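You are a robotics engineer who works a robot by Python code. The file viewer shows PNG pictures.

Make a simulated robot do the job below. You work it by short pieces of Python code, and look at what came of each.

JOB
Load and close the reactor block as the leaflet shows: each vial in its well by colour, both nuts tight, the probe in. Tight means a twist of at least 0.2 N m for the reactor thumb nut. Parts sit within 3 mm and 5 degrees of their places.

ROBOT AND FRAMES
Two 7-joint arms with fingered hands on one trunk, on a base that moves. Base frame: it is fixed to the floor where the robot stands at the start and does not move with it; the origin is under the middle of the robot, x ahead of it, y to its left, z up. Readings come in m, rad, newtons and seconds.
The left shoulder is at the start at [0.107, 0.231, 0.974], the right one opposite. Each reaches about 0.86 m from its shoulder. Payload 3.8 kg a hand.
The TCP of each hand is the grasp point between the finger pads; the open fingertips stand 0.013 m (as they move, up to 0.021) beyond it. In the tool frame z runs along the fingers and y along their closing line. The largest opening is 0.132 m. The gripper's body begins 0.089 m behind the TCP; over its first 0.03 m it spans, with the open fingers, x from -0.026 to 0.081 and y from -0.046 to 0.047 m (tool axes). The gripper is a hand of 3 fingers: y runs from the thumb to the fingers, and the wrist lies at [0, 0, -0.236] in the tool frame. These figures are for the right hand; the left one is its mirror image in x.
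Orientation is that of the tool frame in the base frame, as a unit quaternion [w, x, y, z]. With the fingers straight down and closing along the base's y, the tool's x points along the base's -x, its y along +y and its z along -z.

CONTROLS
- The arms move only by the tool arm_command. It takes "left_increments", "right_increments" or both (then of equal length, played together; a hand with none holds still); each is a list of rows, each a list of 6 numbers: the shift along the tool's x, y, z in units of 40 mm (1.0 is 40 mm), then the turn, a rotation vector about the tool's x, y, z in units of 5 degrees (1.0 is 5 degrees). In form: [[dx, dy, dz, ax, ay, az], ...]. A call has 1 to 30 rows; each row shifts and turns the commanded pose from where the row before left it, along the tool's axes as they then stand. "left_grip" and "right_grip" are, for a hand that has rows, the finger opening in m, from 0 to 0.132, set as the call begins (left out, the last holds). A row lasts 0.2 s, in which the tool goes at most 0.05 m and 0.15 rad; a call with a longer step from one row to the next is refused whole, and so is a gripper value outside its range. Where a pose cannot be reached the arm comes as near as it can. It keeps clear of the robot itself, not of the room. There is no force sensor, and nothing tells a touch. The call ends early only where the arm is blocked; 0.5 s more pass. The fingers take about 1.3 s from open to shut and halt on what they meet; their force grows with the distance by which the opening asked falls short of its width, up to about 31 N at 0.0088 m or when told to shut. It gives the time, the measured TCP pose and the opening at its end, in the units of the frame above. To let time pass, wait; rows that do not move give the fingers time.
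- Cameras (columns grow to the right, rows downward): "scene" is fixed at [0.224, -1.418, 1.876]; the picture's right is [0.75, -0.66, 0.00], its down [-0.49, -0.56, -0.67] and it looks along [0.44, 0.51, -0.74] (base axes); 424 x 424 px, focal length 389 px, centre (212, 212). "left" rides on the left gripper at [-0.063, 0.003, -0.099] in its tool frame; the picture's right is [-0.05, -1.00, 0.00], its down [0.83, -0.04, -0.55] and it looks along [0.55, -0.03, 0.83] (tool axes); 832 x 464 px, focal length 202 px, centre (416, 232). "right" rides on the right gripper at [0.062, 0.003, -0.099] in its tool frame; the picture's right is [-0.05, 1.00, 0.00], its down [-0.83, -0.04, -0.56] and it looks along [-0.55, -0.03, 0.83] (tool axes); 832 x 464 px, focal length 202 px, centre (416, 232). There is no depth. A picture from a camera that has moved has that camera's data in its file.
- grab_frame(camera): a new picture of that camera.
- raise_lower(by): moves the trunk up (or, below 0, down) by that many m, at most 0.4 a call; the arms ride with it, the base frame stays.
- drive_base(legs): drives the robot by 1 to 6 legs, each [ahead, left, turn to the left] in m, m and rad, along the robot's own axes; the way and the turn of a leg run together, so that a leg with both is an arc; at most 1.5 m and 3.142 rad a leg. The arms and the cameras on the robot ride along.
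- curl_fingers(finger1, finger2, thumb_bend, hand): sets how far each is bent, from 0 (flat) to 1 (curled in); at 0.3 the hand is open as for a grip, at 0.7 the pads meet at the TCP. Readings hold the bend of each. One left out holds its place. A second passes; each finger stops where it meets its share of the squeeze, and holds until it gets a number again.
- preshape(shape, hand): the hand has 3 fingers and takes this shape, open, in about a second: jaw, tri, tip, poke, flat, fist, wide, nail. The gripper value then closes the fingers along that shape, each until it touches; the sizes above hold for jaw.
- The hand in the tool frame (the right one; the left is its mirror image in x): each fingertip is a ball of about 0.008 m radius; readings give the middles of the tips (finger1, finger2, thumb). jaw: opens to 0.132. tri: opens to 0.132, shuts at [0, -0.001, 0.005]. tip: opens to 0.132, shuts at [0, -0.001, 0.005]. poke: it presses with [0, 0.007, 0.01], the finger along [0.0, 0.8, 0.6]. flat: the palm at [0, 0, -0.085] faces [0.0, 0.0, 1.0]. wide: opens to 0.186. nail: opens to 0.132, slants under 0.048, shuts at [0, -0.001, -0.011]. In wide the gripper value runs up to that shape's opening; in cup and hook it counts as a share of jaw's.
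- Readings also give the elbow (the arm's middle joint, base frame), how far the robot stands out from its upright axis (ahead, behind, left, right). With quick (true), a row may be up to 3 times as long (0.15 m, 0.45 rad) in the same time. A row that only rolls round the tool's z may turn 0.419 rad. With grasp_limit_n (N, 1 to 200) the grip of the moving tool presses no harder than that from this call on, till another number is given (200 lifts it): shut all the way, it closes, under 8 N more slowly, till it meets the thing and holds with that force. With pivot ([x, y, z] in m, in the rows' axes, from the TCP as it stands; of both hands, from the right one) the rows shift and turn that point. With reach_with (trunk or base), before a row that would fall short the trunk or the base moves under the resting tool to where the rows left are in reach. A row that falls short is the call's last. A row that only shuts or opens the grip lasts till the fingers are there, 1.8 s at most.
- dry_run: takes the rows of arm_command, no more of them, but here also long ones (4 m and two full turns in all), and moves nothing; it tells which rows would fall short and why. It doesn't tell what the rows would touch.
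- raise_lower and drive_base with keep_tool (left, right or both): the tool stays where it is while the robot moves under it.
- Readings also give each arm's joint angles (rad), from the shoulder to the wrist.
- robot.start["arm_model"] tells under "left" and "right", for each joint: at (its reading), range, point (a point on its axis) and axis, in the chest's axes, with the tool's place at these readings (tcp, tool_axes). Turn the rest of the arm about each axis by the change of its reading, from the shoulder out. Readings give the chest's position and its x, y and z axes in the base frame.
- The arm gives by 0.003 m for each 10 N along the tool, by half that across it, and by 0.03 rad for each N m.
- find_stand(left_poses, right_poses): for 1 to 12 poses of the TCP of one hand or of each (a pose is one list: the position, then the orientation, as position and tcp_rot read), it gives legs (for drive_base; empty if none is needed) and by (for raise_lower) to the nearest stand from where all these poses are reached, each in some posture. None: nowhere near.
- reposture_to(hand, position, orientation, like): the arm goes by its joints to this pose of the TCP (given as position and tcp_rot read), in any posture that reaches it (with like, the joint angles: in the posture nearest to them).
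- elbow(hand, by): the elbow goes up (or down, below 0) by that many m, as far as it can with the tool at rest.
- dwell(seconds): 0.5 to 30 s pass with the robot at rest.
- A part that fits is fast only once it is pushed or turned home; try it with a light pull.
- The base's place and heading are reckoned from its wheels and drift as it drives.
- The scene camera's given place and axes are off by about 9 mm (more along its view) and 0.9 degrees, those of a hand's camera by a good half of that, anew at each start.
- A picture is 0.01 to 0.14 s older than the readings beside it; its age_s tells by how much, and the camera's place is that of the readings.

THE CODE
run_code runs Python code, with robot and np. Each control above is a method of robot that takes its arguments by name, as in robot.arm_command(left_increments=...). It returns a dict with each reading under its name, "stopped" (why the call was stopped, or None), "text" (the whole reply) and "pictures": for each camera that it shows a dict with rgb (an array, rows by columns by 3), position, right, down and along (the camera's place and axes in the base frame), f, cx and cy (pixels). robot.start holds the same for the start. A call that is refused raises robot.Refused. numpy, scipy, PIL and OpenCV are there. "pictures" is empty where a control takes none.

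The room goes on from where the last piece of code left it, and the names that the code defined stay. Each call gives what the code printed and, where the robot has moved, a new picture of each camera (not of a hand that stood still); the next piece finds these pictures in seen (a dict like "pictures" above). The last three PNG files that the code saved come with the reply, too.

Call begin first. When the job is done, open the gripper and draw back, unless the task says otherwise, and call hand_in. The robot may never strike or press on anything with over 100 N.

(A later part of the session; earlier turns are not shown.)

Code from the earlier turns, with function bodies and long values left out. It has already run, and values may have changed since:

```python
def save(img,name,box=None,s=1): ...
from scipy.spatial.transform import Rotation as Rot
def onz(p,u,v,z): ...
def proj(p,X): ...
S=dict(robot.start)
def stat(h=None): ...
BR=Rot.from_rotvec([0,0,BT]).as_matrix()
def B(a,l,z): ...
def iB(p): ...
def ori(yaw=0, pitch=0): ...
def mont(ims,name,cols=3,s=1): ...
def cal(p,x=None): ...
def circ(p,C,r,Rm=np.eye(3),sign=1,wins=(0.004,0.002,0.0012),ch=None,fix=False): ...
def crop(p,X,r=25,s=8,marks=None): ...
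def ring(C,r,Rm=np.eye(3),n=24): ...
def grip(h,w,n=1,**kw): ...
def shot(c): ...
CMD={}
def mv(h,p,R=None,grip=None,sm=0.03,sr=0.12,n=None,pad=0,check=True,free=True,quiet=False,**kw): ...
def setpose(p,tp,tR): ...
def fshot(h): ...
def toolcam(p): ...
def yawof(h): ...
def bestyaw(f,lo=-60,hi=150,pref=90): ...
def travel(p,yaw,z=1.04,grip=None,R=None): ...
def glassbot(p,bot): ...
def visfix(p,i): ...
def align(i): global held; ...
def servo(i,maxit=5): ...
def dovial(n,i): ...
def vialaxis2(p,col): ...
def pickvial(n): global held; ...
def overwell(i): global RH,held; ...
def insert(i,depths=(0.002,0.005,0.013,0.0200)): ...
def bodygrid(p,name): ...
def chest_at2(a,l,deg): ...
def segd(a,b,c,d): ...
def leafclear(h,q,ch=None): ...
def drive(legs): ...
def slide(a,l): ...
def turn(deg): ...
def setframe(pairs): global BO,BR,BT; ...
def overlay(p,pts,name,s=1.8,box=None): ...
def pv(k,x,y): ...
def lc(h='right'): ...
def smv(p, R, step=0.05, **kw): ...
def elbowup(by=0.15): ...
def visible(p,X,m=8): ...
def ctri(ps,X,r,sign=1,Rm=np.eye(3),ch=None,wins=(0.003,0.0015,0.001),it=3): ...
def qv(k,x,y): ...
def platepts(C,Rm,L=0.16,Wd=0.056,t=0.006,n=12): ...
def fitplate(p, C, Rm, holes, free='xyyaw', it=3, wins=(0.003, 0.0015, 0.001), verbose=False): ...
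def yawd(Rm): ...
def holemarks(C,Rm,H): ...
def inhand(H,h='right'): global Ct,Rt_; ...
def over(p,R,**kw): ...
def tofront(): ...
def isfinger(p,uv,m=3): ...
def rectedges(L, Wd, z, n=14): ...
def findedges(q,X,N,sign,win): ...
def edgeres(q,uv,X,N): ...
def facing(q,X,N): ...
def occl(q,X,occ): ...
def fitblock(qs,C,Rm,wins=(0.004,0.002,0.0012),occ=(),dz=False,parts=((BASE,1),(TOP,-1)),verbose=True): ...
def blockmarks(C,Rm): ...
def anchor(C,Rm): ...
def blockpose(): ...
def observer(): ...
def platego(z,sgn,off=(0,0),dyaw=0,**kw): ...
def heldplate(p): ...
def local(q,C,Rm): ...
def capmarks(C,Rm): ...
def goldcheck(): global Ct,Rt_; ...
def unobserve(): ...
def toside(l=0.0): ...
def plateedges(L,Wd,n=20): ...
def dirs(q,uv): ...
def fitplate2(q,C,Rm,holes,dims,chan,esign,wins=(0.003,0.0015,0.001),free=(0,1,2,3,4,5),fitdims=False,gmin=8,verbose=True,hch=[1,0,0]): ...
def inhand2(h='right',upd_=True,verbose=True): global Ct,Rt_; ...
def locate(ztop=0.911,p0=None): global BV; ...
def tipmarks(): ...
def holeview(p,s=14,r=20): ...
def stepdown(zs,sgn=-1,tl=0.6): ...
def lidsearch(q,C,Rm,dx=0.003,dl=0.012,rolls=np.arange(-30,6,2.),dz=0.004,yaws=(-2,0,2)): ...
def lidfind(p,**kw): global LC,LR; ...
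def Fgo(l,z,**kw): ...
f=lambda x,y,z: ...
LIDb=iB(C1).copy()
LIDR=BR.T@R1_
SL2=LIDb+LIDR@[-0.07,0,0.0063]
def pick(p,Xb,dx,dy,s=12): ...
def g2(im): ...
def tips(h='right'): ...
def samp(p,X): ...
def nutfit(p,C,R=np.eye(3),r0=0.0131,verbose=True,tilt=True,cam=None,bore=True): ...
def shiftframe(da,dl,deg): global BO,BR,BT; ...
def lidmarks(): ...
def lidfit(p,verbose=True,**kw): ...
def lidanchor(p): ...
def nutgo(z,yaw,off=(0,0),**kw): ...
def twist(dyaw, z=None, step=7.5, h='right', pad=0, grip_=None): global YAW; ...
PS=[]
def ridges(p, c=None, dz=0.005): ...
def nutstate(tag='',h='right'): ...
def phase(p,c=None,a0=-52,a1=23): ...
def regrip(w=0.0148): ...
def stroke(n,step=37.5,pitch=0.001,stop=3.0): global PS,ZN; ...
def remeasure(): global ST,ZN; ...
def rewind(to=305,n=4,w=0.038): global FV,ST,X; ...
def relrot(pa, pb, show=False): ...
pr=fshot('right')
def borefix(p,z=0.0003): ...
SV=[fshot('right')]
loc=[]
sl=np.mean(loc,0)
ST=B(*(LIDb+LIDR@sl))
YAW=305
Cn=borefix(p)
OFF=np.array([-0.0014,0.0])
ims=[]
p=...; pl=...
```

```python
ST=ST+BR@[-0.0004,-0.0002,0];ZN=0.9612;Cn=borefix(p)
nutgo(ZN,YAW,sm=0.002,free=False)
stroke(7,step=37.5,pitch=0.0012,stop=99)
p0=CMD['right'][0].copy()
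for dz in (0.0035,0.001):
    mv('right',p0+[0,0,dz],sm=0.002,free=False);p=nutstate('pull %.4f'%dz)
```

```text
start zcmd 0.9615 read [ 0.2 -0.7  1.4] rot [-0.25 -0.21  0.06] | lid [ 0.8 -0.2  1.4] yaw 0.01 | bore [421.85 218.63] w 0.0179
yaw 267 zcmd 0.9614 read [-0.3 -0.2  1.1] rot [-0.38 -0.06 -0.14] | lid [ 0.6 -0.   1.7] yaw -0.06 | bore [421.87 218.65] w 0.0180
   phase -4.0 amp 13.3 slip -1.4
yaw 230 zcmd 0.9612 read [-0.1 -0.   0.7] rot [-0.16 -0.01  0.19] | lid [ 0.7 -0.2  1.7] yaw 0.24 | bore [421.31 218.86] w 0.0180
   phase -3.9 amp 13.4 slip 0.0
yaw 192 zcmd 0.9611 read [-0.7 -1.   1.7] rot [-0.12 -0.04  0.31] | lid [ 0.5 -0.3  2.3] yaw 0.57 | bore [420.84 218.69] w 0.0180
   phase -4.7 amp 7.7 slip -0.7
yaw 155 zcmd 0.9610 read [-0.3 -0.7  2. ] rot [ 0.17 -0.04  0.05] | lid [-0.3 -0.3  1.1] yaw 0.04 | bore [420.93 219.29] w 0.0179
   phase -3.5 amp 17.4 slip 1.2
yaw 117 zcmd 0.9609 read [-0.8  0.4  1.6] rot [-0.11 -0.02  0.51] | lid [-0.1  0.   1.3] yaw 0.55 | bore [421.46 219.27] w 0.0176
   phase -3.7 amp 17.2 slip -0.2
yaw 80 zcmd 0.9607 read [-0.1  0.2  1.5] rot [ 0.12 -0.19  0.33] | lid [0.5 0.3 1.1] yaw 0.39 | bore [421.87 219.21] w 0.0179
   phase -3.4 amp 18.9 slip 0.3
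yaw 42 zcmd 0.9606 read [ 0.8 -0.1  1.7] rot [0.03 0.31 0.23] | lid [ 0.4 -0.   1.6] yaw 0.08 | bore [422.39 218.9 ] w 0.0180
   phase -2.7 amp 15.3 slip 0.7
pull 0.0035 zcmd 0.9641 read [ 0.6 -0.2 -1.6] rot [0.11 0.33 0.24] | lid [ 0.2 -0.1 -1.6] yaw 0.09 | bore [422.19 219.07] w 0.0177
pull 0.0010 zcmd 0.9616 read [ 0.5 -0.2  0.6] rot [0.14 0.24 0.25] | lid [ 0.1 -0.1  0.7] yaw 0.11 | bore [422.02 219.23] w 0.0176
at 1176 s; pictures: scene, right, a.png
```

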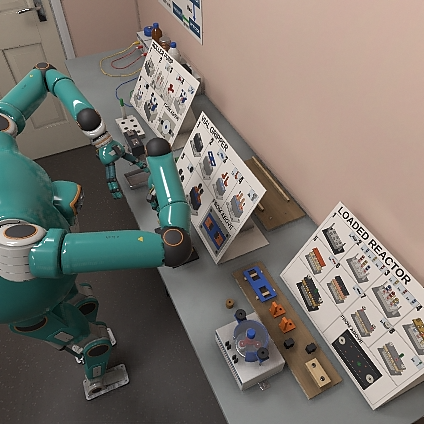

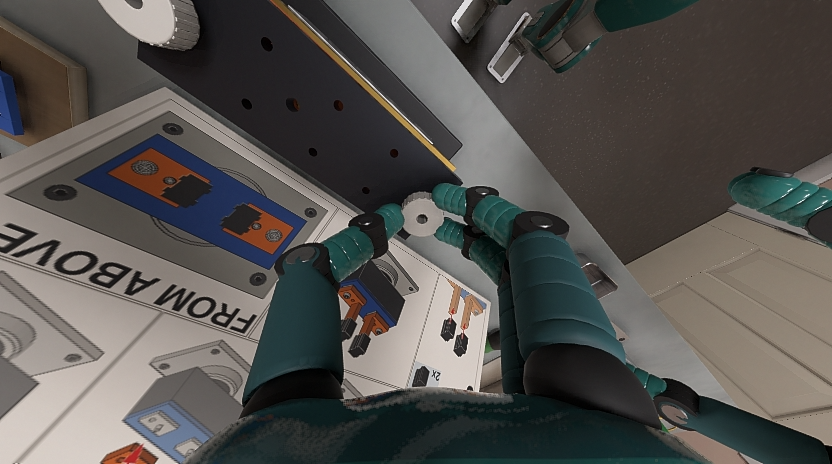

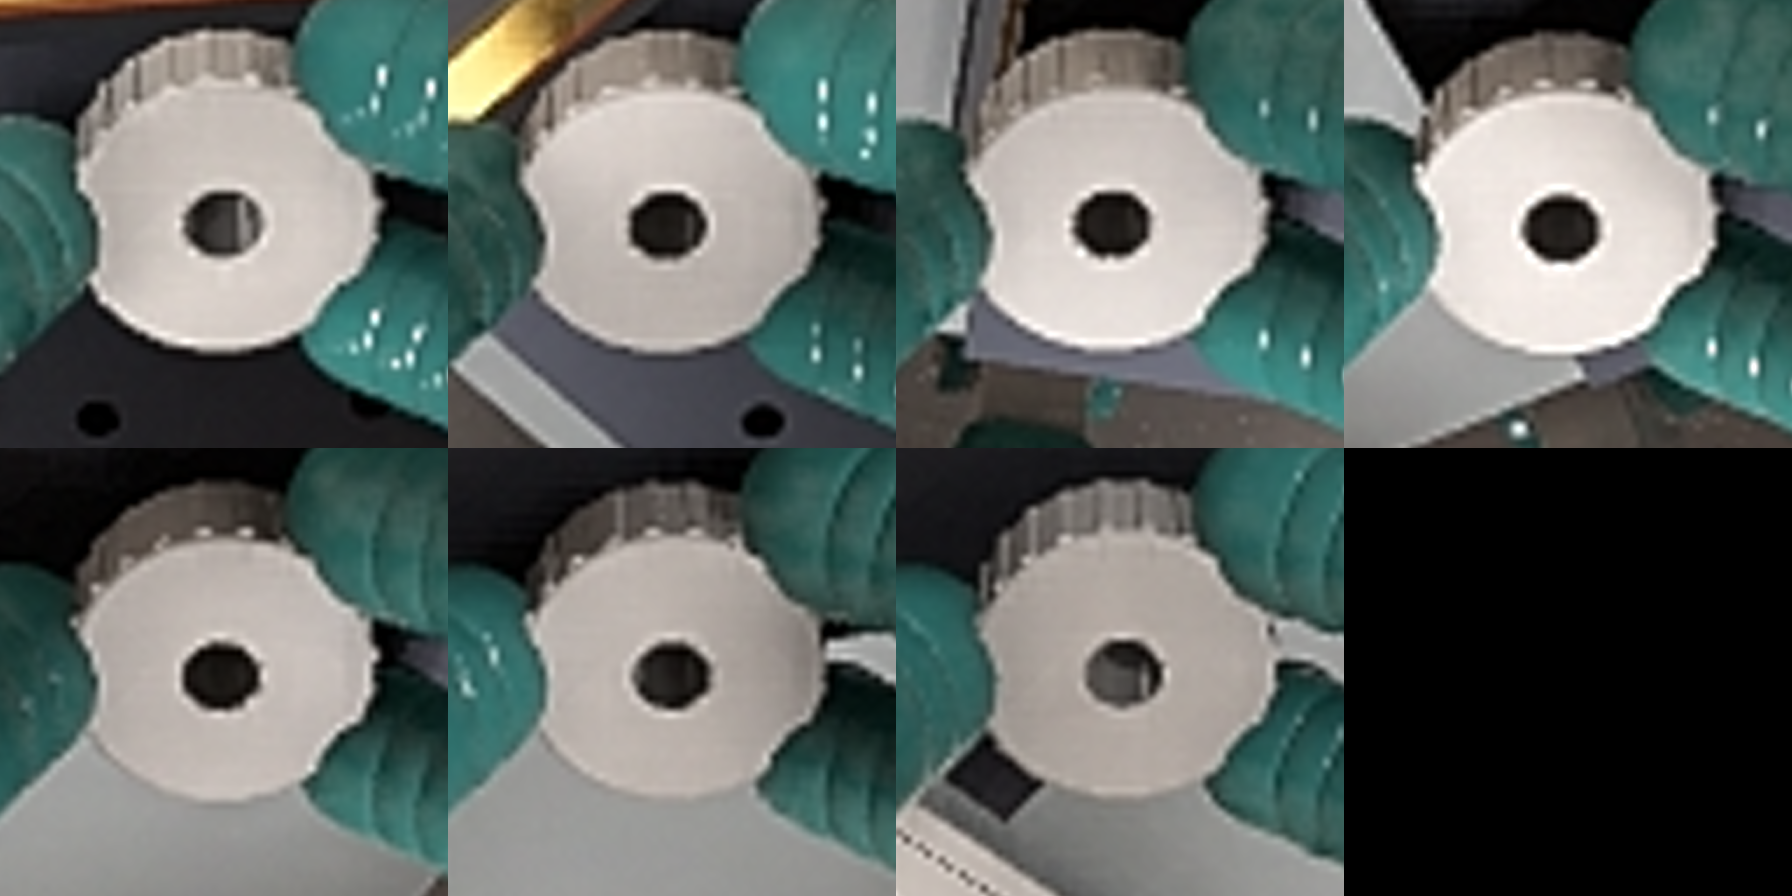

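```python
import io,contextlib
Cn=np.array([-0.0003,0.0018,0.0003]);TOT=262
for s_ in range(3):
    X=rewind();remeasure()
    buf=io.StringIO()
    with contextlib.redirect_stdout(buf):
        regrip();stroke(8,step=37.5,pitch=0.0012,stop=99)
    L=buf.getvalue().split('\n');print(L[0]);print([l.split('slip')[1] for l in L if 'slip' in l]);print(L[-3]);TOT+=300
X=rewind();remeasure()
pl=shot('left');save(g2(crop(pl,ST+[0,0,0.004],20,20,[])),'b.png')
```

```text
track [-0.9 -1.7  0.9]
free nut [0.0772 0.0612 0.9621] above lid 18.2 0.0032871282914362556 [0.0006 0.0004 0.0001 0.0009] lid z [0.9446 0.9444 0.9432 0.9434]
nut [0.0769 0.0615 0.9615]
  nut [-0.52  1.77 -1.13] normal [ 0. -0.  1.] bore 0.0033 res 0.00020 72 24
[' -2.0', ' 0.4', ' -0.4', ' -0.1', ' 0.2', ' 0.5', ' 0.1', ' -0.9']
yaw 5 zcmd 0.9608 read [-0.5 -0.7  0.4] rot [0.12 0.17 0.12] | lid [0.3 0.4 0.8] yaw -0.09 | bore [421.38 219.87] w 0.0192
track [-0.5 -0.   1.8]
free nut [0.0773 0.0614 0.962 ] above lid 17.2 0.003270780856757166 [0.0006 0.0005 0.0004 0.0007] lid z [0.9452 0.9441 0.9444 0.9455]
nut [0.077  0.0617 0.9614]
  nut [-0.18  1.84 -0.55] normal [ 0. -0.  1.] bore 0.0033 res 0.00021 71 24
[' -4.6', ' -0.1', ' -0.8', ' 0.3', ' -0.2', ' 1.7', ' -0.9', ' -0.8']
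yaw 5 zcmd 0.9607 read [ 0.4 -0.4  0.1] rot [0.17 0.18 0.03] | lid [0.4 0.3 0.5] yaw -0.05 | bore [421.22 219.42] w 0.0192
track [-0.1 -0.2  0.4]
free nut [0.0771 0.0618 0.9606] above lid 16.2 0.003293758867364386 [0.0002 0.0004 0.0008 0.0006] lid z [0.9446 0.9442 0.9441 0.9446]
nut [0.0769 0.062  0.9603]
  nut [ 0.17  1.84 -0.83] normal [ 0. -0.  1.] bore 0.0033 res 0.00019 72 24
[' -0.9', ' 1.1', ' -1.1', ' 2.4', ' 0.2', ' 1.0', ' -0.1', ' -0.5']
yaw 5 zcmd 0.9596 read [0.4 0.1 0.6] rot [0.13 0.08 0.14] | lid [ 0.6 -0.2  1.2] yaw -0.04 | bore [421.46 218.71] w 0.0187
track [-0.2 -1.2  1.5]
free nut [0.0773 0.0615 0.9599] above lid 15.6 0.00328430442695464 [0.0004 0.0007 0.0007 0.0006] lid z [0.9452 0.9441 0.9444 0.9436]
nut [0.0771 0.0616 0.9594]
at 1266 s; pictures: scene, right, a.png, b.png
```

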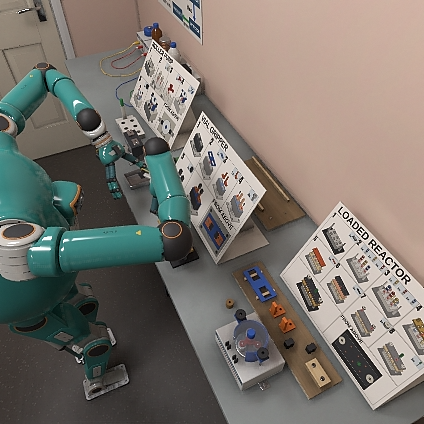

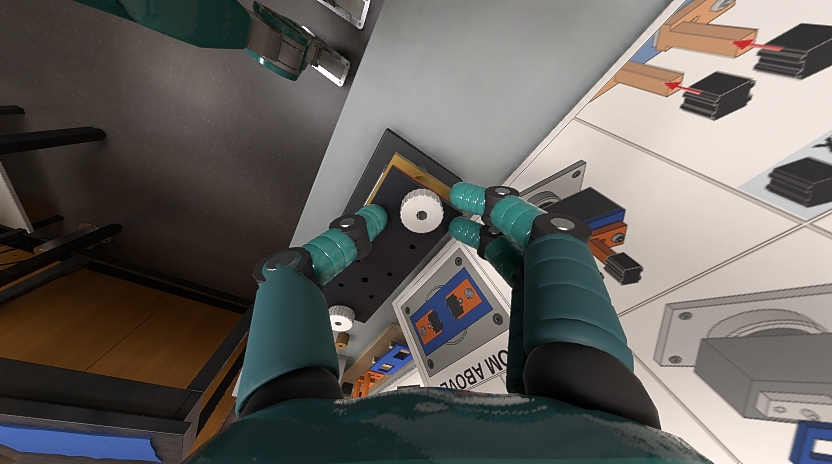

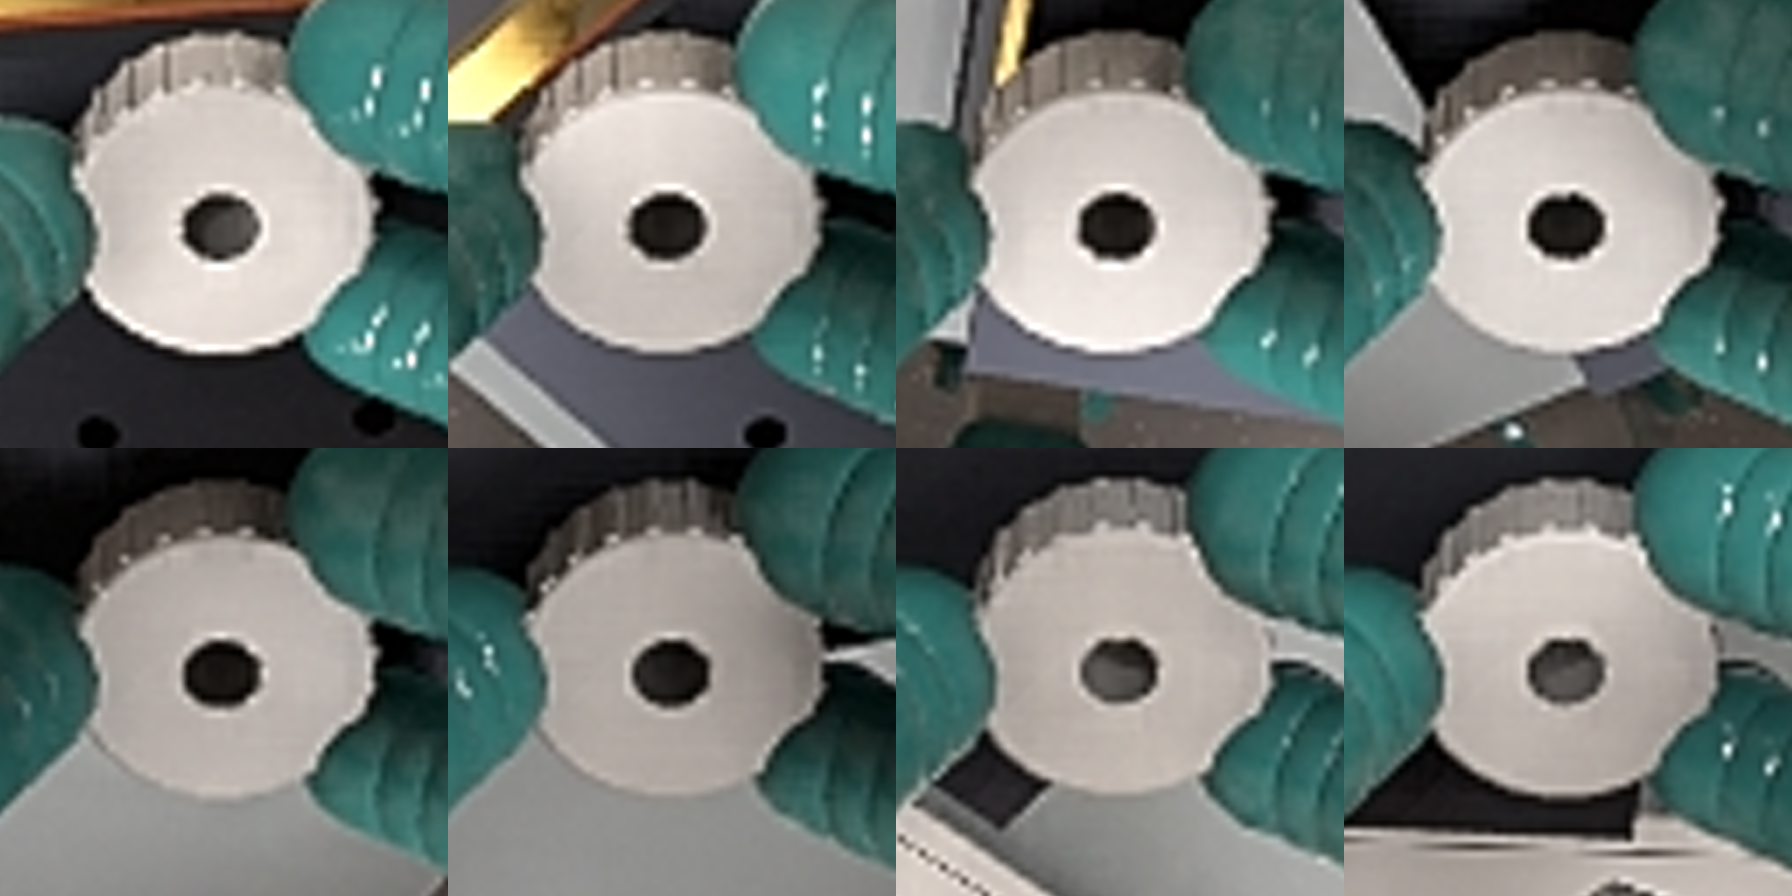

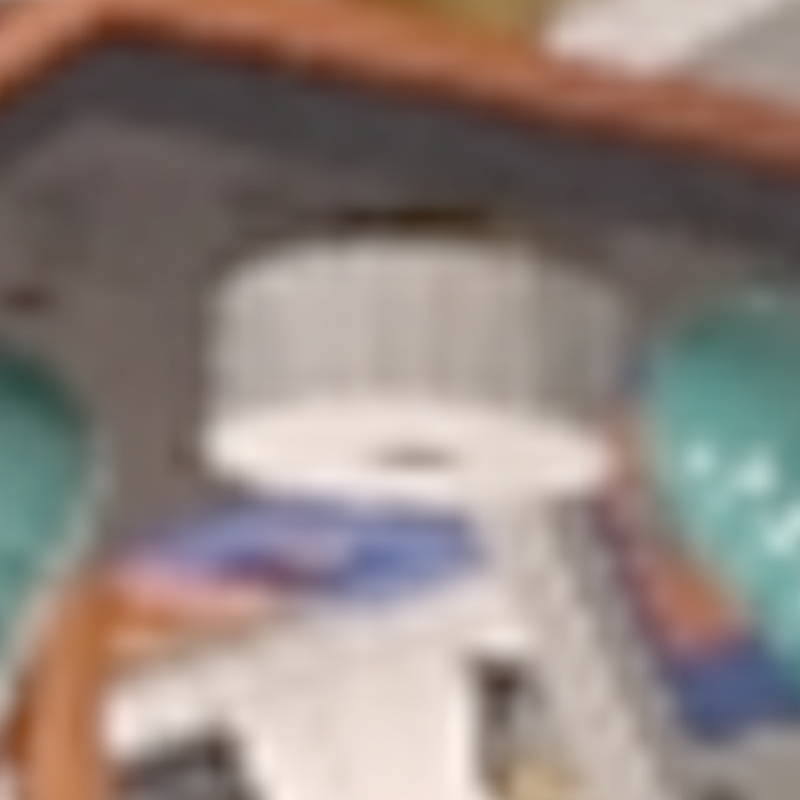

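```python
def stroke(n,step=37.5,pitch=0.001,stop=3.0,skip=1,side=1.6,quiet=False):
    global ZN,PS,TOT
    PS=[];p=nutstate('start');ph0=phase(p)[0];b0=proj(toolcam(p),p['bore']);hit=False
    for k in range(n):
        ZN-=pitch*step/360;twist(-step,z=ZN);TOT+=step
        with contextlib.redirect_stdout(io.StringIO()) as buf: p=nutstate('yaw %d'%YAW)
        ph,a=phase(p);d=(ph-ph0+7.5)%15-7.5;ph0=ph;print(buf.getvalue().strip()+' | ph %.1f amp %.0f slip %.1f'%(ph,a,d));PS.append(p)
        if (abs(d)>stop and k>=skip) or np.linalg.norm(proj(toolcam(p),p['bore'])-b0)>side: hit=True;break
    mont([crop(p,p['tp']+p['tR']@Cn,32,7,[]) for p in PS[-8:]],'a.png',4);print('total',TOT)
    return hit
Cn=np.array([-0.0003,0.0018,0.0012])
regrip();hit=stroke(13,step=22.5,stop=3.8)
```

```text
nut [-0.54  1.25  0.45] normal [0. 0. 1.] bore 0.0033 res 0.00020 72 24
grip zcmd 0.9606 read [ 0.2  0.6 -1.1] rot [ 0.05 -0.47  0.14] | lid [0.3 0.9 0.3] yaw -0.10 | bore [421.55 219.85] w 0.0205
   phase [-4.24 15.04] [[12.1, 14.7, 3.7], [-11.8, 16.3, 3.6], [-0.3, -17.1, 3.2]]
start zcmd 0.9606 read [ 0.2  0.6 -1.1] rot [ 0.05 -0.47  0.14] | lid [0.3 0.8 0.2] yaw -0.09 | bore [421.52 219.83] w 0.0205
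yaw 282 zcmd 0.9605 read [ 0.2  0.7 -0.3] rot [-0.26 -0.23  0.16] | lid [0.9 0.6 0.2] yaw 0.10 | bore [421.57 219.51] w 0.0196 | ph -5.7 amp 12 slip -1.4
yaw 260 zcmd 0.9605 read [0.8 0.4 0.3] rot [-0.21 -0.29 -0.04] | lid [1.5 0.8 0.8] yaw -0.04 | bore [421.01 219.39] w 0.0189 | ph -5.9 amp 16 slip -0.2
yaw 237 zcmd 0.9604 read [0.1 0.5 0.3] rot [-0.12 -0.06  0.06] | lid [1.4 0.4 0. ] yaw 0.06 | bore [421.43 219.35] w 0.0194 | ph -6.2 amp 19 slip -0.3
yaw 215 zcmd 0.9604 read [ 0.6  0.1 -0. ] rot [-0.12 -0.24 -0.11] | lid [-0.6 -2.3 -4. ] yaw -0.03 | bore [421.61 219.44] w 0.0189 | ph -5.8 amp 9 slip 0.3
yaw 192 zcmd 0.9603 read [ 0.5  0.1 -0.6] rot [-0.09 -0.22  0.23] | lid [1.9 0.6 0.9] yaw 0.49 | bore [421.56 219.17] w 0.0190 | ph -5.7 amp 9 slip 0.1
yaw 170 zcmd 0.9602 read [ 0.9 -0.6  0.3] rot [-0.17  0.1  -0.06] | lid [ 1.3 -0.2  0.5] yaw 0.07 | bore [421.57 219.18] w 0.0189 | ph -5.6 amp 19 slip 0.2
yaw 147 zcmd 0.9602 read [0.6 0.1 0.1] rot [-0.22  0.04  0.04] | lid [ 1.1 -0.3  0.3] yaw 0.12 | bore [421.64 219.12] w 0.0189 | ph -5.6 amp 16 slip -0.1
yaw 125 zcmd 0.9601 read [ 0.3 -0.7 -0.7] rot [-0.21  0.08 -0.11] | lid [ 1.  -0.4  0.2] yaw -0.06 | bore [421.67 219.09] w 0.0189 | ph -5.6 amp 16 slip 0.0
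yaw 102 zcmd 0.9600 read [-0.5 -0.8 -0. ] rot [-0.16  0.3   0.05] | lid [ 0.8 -0.4  0.2] yaw -0.06 | bore [421.6  219.13] w 0.0189 | ph -5.3 amp 20 slip 0.3
yaw 80 zcmd 0.9600 read [-0.2 -0.6  0.2] rot [-0.09  0.15 -0.04] | lid [ 0.9 -0.2 -0.1] yaw -0.13 | bore [421.63 218.88] w 0.0189 | ph -4.5 amp 19 slip 0.9
yaw 57 zcmd 0.9599 read [ 0.4 -0.7 -0.2] rot [-0.05  0.14 -0.07] | lid [ 0.7 -0.2 -0.1] yaw -0.14 | bore [421.65 218.82] w 0.0191 | ph -4.1 amp 10 slip 0.4
yaw 35 zcmd 0.9599 read [-0.6 -0.   0.5] rot [0.47 0.05 0.18] | lid [ 0.2 -0.1  0.9] yaw -0.19 | bore [421.5 218.5] w 0.0185 | ph -5.5 amp 12 slip -1.4
yaw 12 zcmd 0.9598 read [-0.2 -0.6  0.2] rot [ 0.34 -0.01  0.03] | lid [0.1 0.2 1.6] yaw -0.21 | bore [421.48 218.41] w 0.0165 | ph -6.2 amp 13 slip -0.7
total 1454.5
at 1282 s; pictures: scene, right, a.png
```

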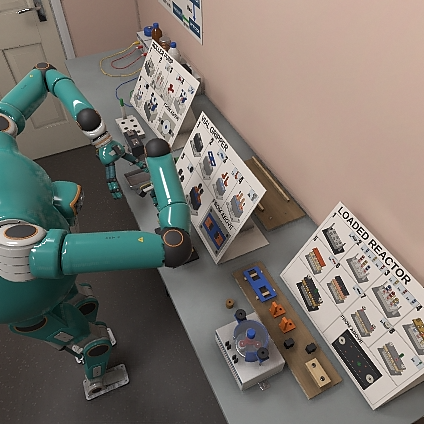

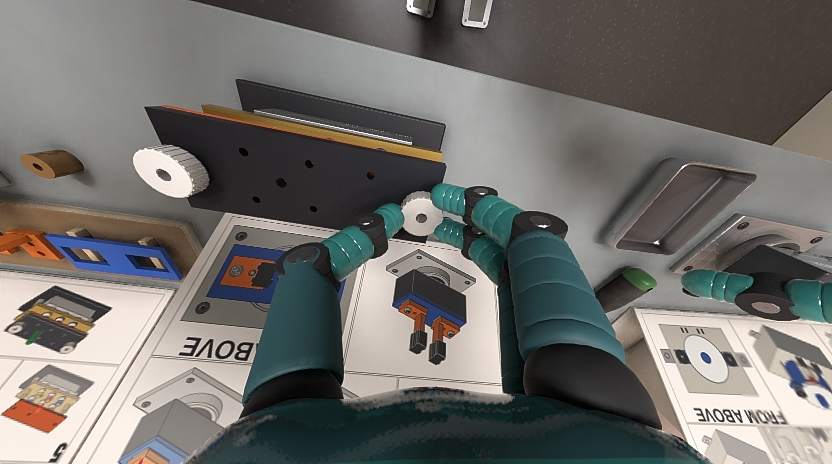

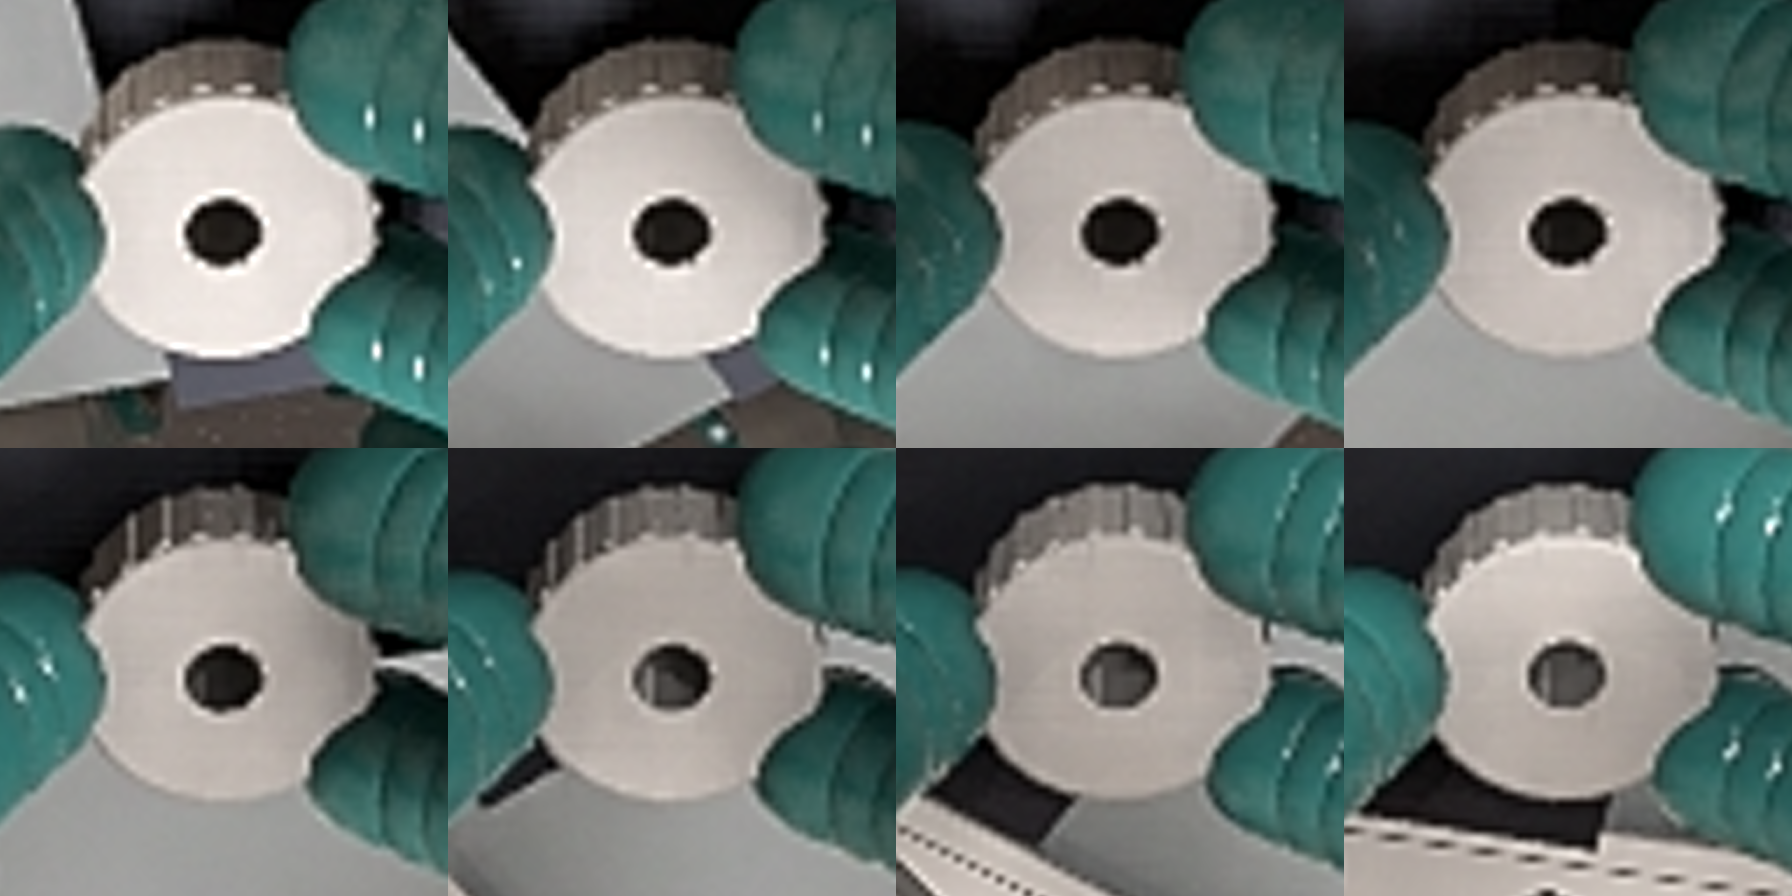

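```python
X=rewind();remeasure();Cn=np.array([-0.0003,0.0018,0.0007])
regrip();hit=stroke(29,step=10,stop=3.2,skip=2,side=1.8)
```

```text
track [ 0.2 -0.2  1. ]
free nut [0.0774 0.0613 0.9598] above lid 15.0 0.0032583436995130438 [0.0005 0.0004 0.0001 0.0008] lid z [0.945  0.9444 0.9447 0.9448]
nut [0.0772 0.0616 0.959 ]
  nut [-0.44  2.17 -0.08] normal [ 0. -0.  1.] bore 0.0033 res 0.00020 72 24
grip zcmd 0.9597 read [-0.9 -0.1 -0.5] rot [-0.31 -0.27  0.28] | lid [ 0.5  0.2 -0.2] yaw 0.24 | bore [422.32 219.43] w 0.0179
   phase [-0.91 16.34] [[12.0, 16.5, 4.5], [-11.5, 16.5, 5.4], [0.8, -16.1, 3.4]]
start zcmd 0.9597 read [-0.9 -0.1 -0.5] rot [-0.31 -0.27  0.28] | lid [ 0.6 -0.  -0.3] yaw 0.25 | bore [422.32 219.41] w 0.0179
yaw 295 zcmd 0.9597 read [ 0.3  0.9 -0.2] rot [-0.13 -0.38 -0.04] | lid [0.4 0.8 1.1] yaw -0.16 | bore [422.   219.42] w 0.0178 | ph -3.7 amp 13 slip -2.7
yaw 285 zcmd 0.9597 read [-0.4  1.1 -0.6] rot [-0.14 -0.34 -0.06] | lid [0.3 0.9 0.7] yaw -0.21 | bore [422.32 219.51] w 0.0187 | ph -4.3 amp 13 slip -0.6
yaw 275 zcmd 0.9596 read [-0.2  0.2  0.2] rot [-0.03 -0.17  0.02] | lid [0.5 0.6 0.4] yaw -0.16 | bore [422.21 219.54] w 0.0181 | ph -5.0 amp 13 slip -0.7
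yaw 265 zcmd 0.9596 read [-0.3  0.1 -0.1] rot [ 0.01 -0.01 -0.  ] | lid [ 0.5  0.6 -0. ] yaw -0.09 | bore [422.19 219.49] w 0.0183 | ph -6.0 amp 18 slip -1.0
yaw 255 zcmd 0.9596 read [-0.1 -0.4 -1. ] rot [-0.07 -0.04 -0.04] | lid [ 0.5  0.6 -0. ] yaw -0.16 | bore [422.31 219.51] w 0.0183 | ph -6.5 amp 18 slip -0.4
yaw 245 zcmd 0.9595 read [-0.   0.2  0.2] rot [-0.36 -0.03 -0.03] | lid [0.6 0.7 0.2] yaw -0.15 | bore [422.57 219.41] w 0.0178 | ph -7.2 amp 20 slip -0.8
yaw 235 zcmd 0.9595 read [-0.   0.4 -1. ] rot [-0.35 -0.02  0.11] | lid [1.  0.9 0.7] yaw 0.14 | bore [422.56 219.35] w 0.0177 | ph 7.4 amp 13 slip -0.4
yaw 225 zcmd 0.9595 read [-0.2  0.4 -0.7] rot [-0.47 -0.05 -0.14] | lid [1.3 1.1 1.1] yaw -0.02 | bore [422.6  219.28] w 0.0177 | ph 5.9 amp 12 slip -1.5
yaw 215 zcmd 0.9595 read [ 0.  -0.2 -0. ] rot [-0.11 -0.09  0.06] | lid [ 0.7 -1.9 -1.1] yaw 0.15 | bore [422.51 219.26] w 0.0177 | ph 5.6 amp 9 slip -0.4
yaw 205 zcmd 0.9594 read [ 0.8  0.4 -0.2] rot [-0.27 -0.06 -0.3 ] | lid [ 0.7 -0.5  0.1] yaw -0.20 | bore [422.89 219.35] w 0.0179 | ph 3.4 amp 8 slip -2.2
yaw 195 zcmd 0.9594 read [-0.2  0.6 -0.5] rot [-0.43  0.08 -0.21] | lid [1.6 1.4 1.6] yaw 0.02 | bore [422.91 219.38] w 0.0179 | ph 2.5 amp 9 slip -0.9
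yaw 185 zcmd 0.9594 read [-0.   0.7 -0.3] rot [-0.36 -0.08 -0.12] | lid [0.9 0.9 0.9] yaw -0.24 | bore [423.08 219.31] w 0.0179 | ph 1.4 amp 13 slip -1.1
yaw 175 zcmd 0.9594 read [ 0.9  1.  -0.5] rot [-0.43  0.25 -0.58] | lid [1.4 0.8 1.1] yaw -0.50 | bore [423.22 219.31] w 0.0179 | ph 0.3 amp 15 slip -1.1
yaw 165 zcmd 0.9593 read [ 2.8 -0.4  0.5] rot [-0.11  0.44  0.08] | lid [-1.2 -0.2  1.1] yaw -1.26 | bore [422.81 221.82] w 0.0170 | ph 5.2 amp 17 slip 4.8
total 1594.5
at 1309 s; pictures: scene, right, a.png
```

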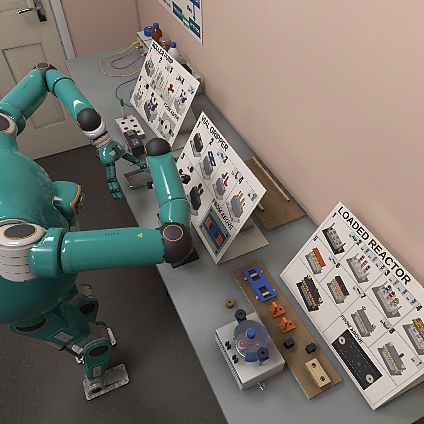

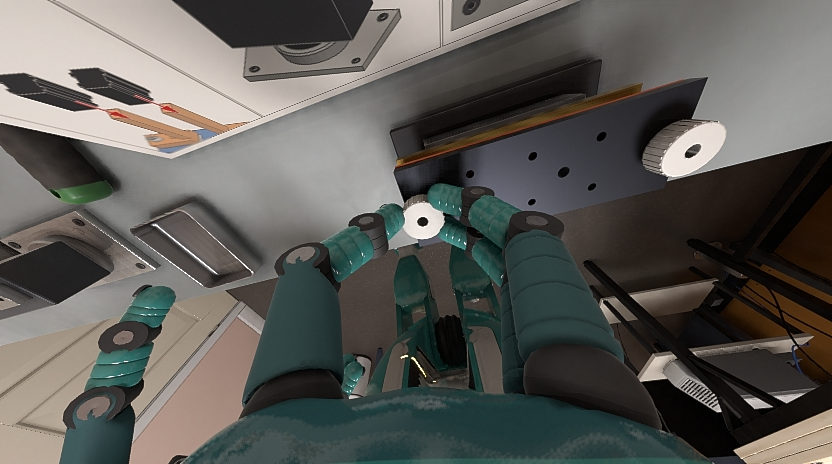

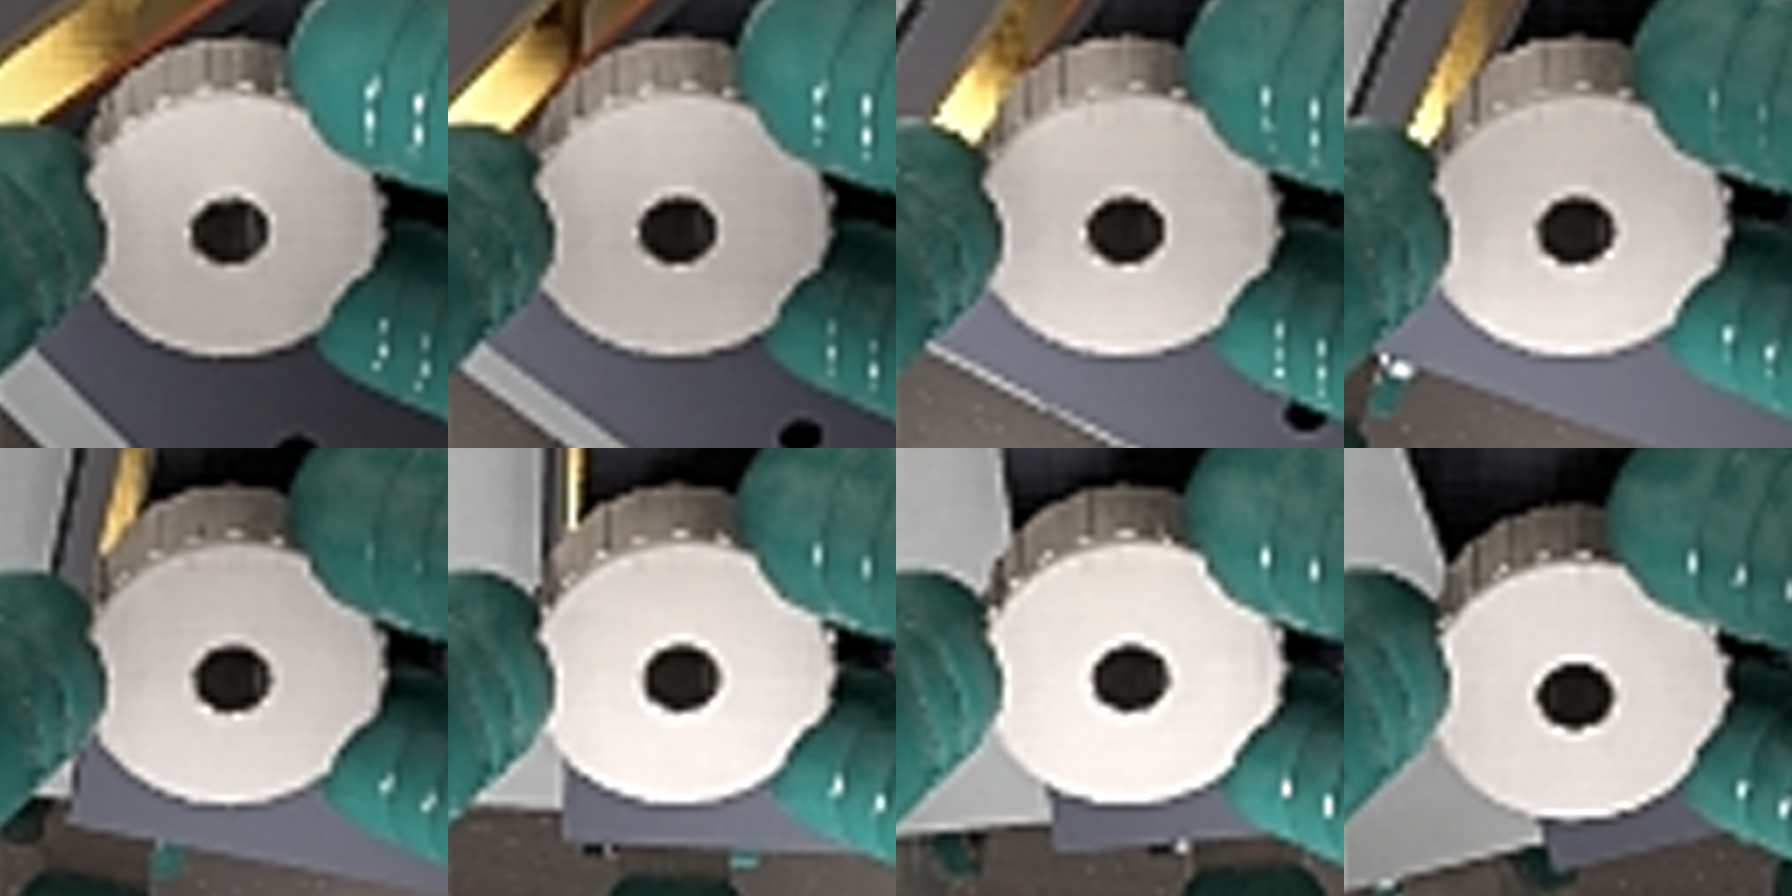

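```python
pa=shot('right');ja=np.array(S['right_joint angles'])
grip('right',0.038,n=3);pb=nutstate('open')
relrot(pa,pb);print(np.array(S['right_joint angles'])-ja)
def lidyaw(p):
    # yaw of the hand relative to its command, by the lid (robust to a few mm offset)
    C,Rm=lidfit(p,verbose=False,free=(0,1,2,5),wins=(0.004,0.003,0.002,0.0012,0.0008));return np.degrees(Rot.from_matrix((BR@LIDR).T@Rm).as_rotvec())[2],C,Rm
def nutang(p):
    # nut angle (clockwise, deg, mod 15) relative to the lid
    ly=lidyaw(p)[0];ph,a=phase(p);return (ph-YAW+ly)%15,a
print('nut angle',nutang(pb))
twist(20,z=ZN+0.002);p=nutstate('back');print('nut angle',nutang(p))
twist(20,z=ZN+0.002);p=nutstate('back');print('nut angle',nutang(p))
twist(-20,z=ZN+0.002);p=nutstate('back');print('nut angle',nutang(p))
```

```text
open zcmd 0.9593 read [-0.7  1.4  0.6] rot [-0.09  0.25  0.13] | lid [0.4 1.7 0.6] yaw 0.18 | bore [424.11 217.46] w 0.0385
  hand turned deg [ 0.069 -0.214  0.046] shift mm [-2.79 -0.81  0.24] n 374 res 0.61 -> twist 0.03 Nm
[-0.002 -0.002  0.     0.004  0.001  0.     0.007]
nut angle (np.float64(3.4378854246082255), np.float64(13.812472375608877))
back zcmd 0.9613 read [-0.   1.6 -0.4] rot [-0.09  0.23  0.13] | lid [1.3 1.4 0.2] yaw 0.36 | bore [424.14 217.63] w 0.0393
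nut angle (np.float64(4.313007809384516), np.float64(5.4177223142587705))
back zcmd 0.9613 read [0.7 0.6 0.5] rot [-0.16  0.3   0.25] | lid [33.3 76.1 46.1] yaw -0.24 | bore [423.64 217.46] w 0.0393
nut angle (np.float64(2.6627803686504308), np.float64(2.7800826164285684))
back zcmd 0.9613 read [0.2 1.7 1.2] rot [-0.14  0.26  0.25] | lid [0.5 1.3 0.8] yaw 0.24 | bore [424.19 216.29] w 0.0393
nut angle (np.float64(2.899788304568631), np.float64(8.083487183143346))
at 1314 s; pictures: scene, right
```

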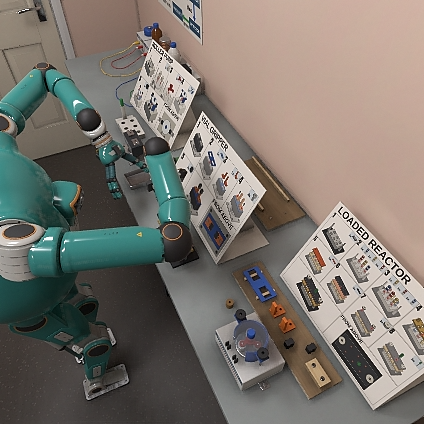

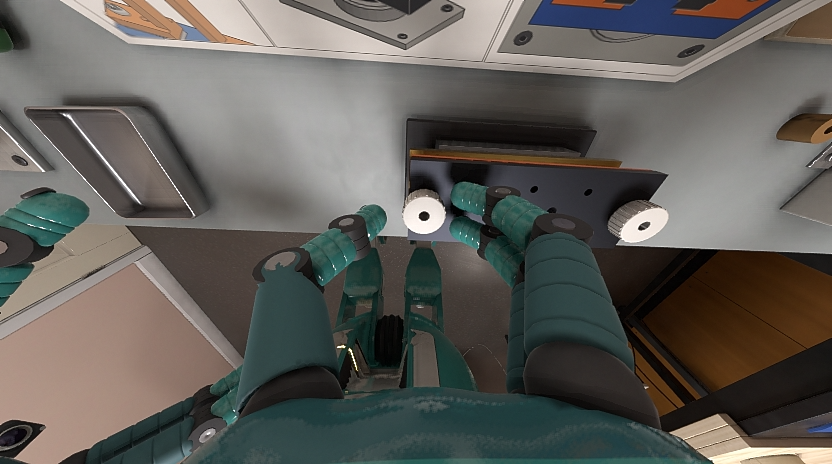

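```python
def centre(zc=0.0003):
    global ST,ZN
    for it in range(2):
        p=shot('right');setpose(p,*CMD['right']);R=CMD['right'][1]
        c,_=nutfit(p,R.T@(np.r_[ST[:2],ZN]-CMD['right'][0]),tilt=False,verbose=False);c,_=nutfit(p,c,tilt=False)
        Xn=CMD['right'][0]+R@c;ST=np.r_[Xn[:2],ST[2]];ZN=Xn[2]
        if it==1 and np.linalg.norm(c-Cn)<0.0008: break
        nutgo(ZN,YAW,sm=0.002,free=False)
def tighten(n,step=3,side=3.5):
    global PS
    PS=[];p=nutstate('grip');b0=proj(toolcam(p),p['bore']);print('   nut angle %.1f amp %.0f'%nutang(p),tips(),'q7+yaw %.4f'%(S['right_joint angles'][6]+np.radians(YAW)))
    for k in range(n):
        twist(-step,z=ZN-0.0005)
        with contextlib.redirect_stdout(io.StringIO()) as buf: p=nutstate('yaw %d'%YAW)
        ly,C,Rm=lidyaw(p);ph,a=phase(p);b=proj(toolcam(p),p['bore'])-b0
        print('yaw %d'%YAW,'hand lag %.2f'%-ly,'nut angle %.1f amp %.0f'%((ph-YAW+ly)%15,a),'bore',np.round(b,1),'lid',np.round(iB(C)*1000,1),'w %.4f'%S['right_grip_width'],'q7+yaw %.4f'%(S['right_joint angles'][6]+np.radians(YAW)));PS.append(p)
        if np.linalg.norm(b)>side: break
    mont([crop(p,p['tp']+p['tR']@Cn,32,7,[]) for p in PS[-8:]],'a.png',4)
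def letgo():
    pa=shot('right');ja=np.array(S['right_joint angles']);print(tips())
    grip('right',0.038,n=3);pb=nutstate('open');relrot(pa,pb);print('  joints',np.array(S['right_joint angles'])-ja,'nut angle %.1f amp %.0f'%nutang(pb))
Cn=np.array([-0.0003,0.0018,0.0003])
twist(265-YAW,z=ZN+0.002);centre();p=nutstate('open');print('nut angle',nutang(p))
grip('right',0.024,n=1);grip('right',0.0148,n=1);grip('right',0.008,n=2)
tighten(6)
```

```text
nut [-1.67  1.6   2.02] normal [-0. -0.  1.] bore 0.0033 res 0.00021 69 24
  nut [0.34 2.02 0.03] normal [-0. -0.  1.] bore 0.0033 res 0.00022 65 24
open zcmd 0.9592 read [0.8 1.2 1.6] rot [ 0.04 -0.13  0.24] | lid [0.8 1.5 1.3] yaw 0.07 | bore [422.09 217.97] w 0.0393
nut angle (np.float64(2.8852609628588084), np.float64(9.548098826517736))
grip zcmd 0.9592 read [-0.3  1.5 -0.1] rot [-0.13 -0.1   0.29] | lid [0.6 1.5 0.7] yaw 0.16 | bore [422.41 218.72] w 0.0193
   nut angle 3.6 amp 14 [[11.5, 15.7, 4.6], [-11.8, 15.5, 3.5], [0.1, -15.1, 3.4]] q7+yaw 2.9791
yaw 262 hand lag -0.23 nut angle 3.6 amp 9 bore [-0.1  0.3] lid [ 76.   -9.8 943.9] w 0.0192 q7+yaw 2.9808
yaw 259 hand lag 0.26 nut angle 3.8 amp 13 bore [-0.1  0.5] lid [ 75.3 -10.  943.9] w 0.0195 q7+yaw 2.9744
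yaw 256 hand lag 0.54 nut angle 4.4 amp 16 bore [-0.   0.6] lid [ 74.8 -10.1 943.7] w 0.0193 q7+yaw 2.9710
yaw 253 hand lag 0.71 nut angle 6.7 amp 15 bore [-0.1  0.8] lid [ 74.9 -10.  944.1] w 0.0193 q7+yaw 2.9667
yaw 250 hand lag 0.45 nut angle 9.5 amp 14 bore [0.  0.6] lid [ 75.2 -10.1 944. ] w 0.0193 q7+yaw 2.9703
yaw 247 hand lag 0.25 nut angle 12.7 amp 14 bore [0.  0.5] lid [ 75.3 -10.1 944. ] w 0.0193 q7+yaw 2.9740
at 1323 s; pictures: scene, right, a.png
```

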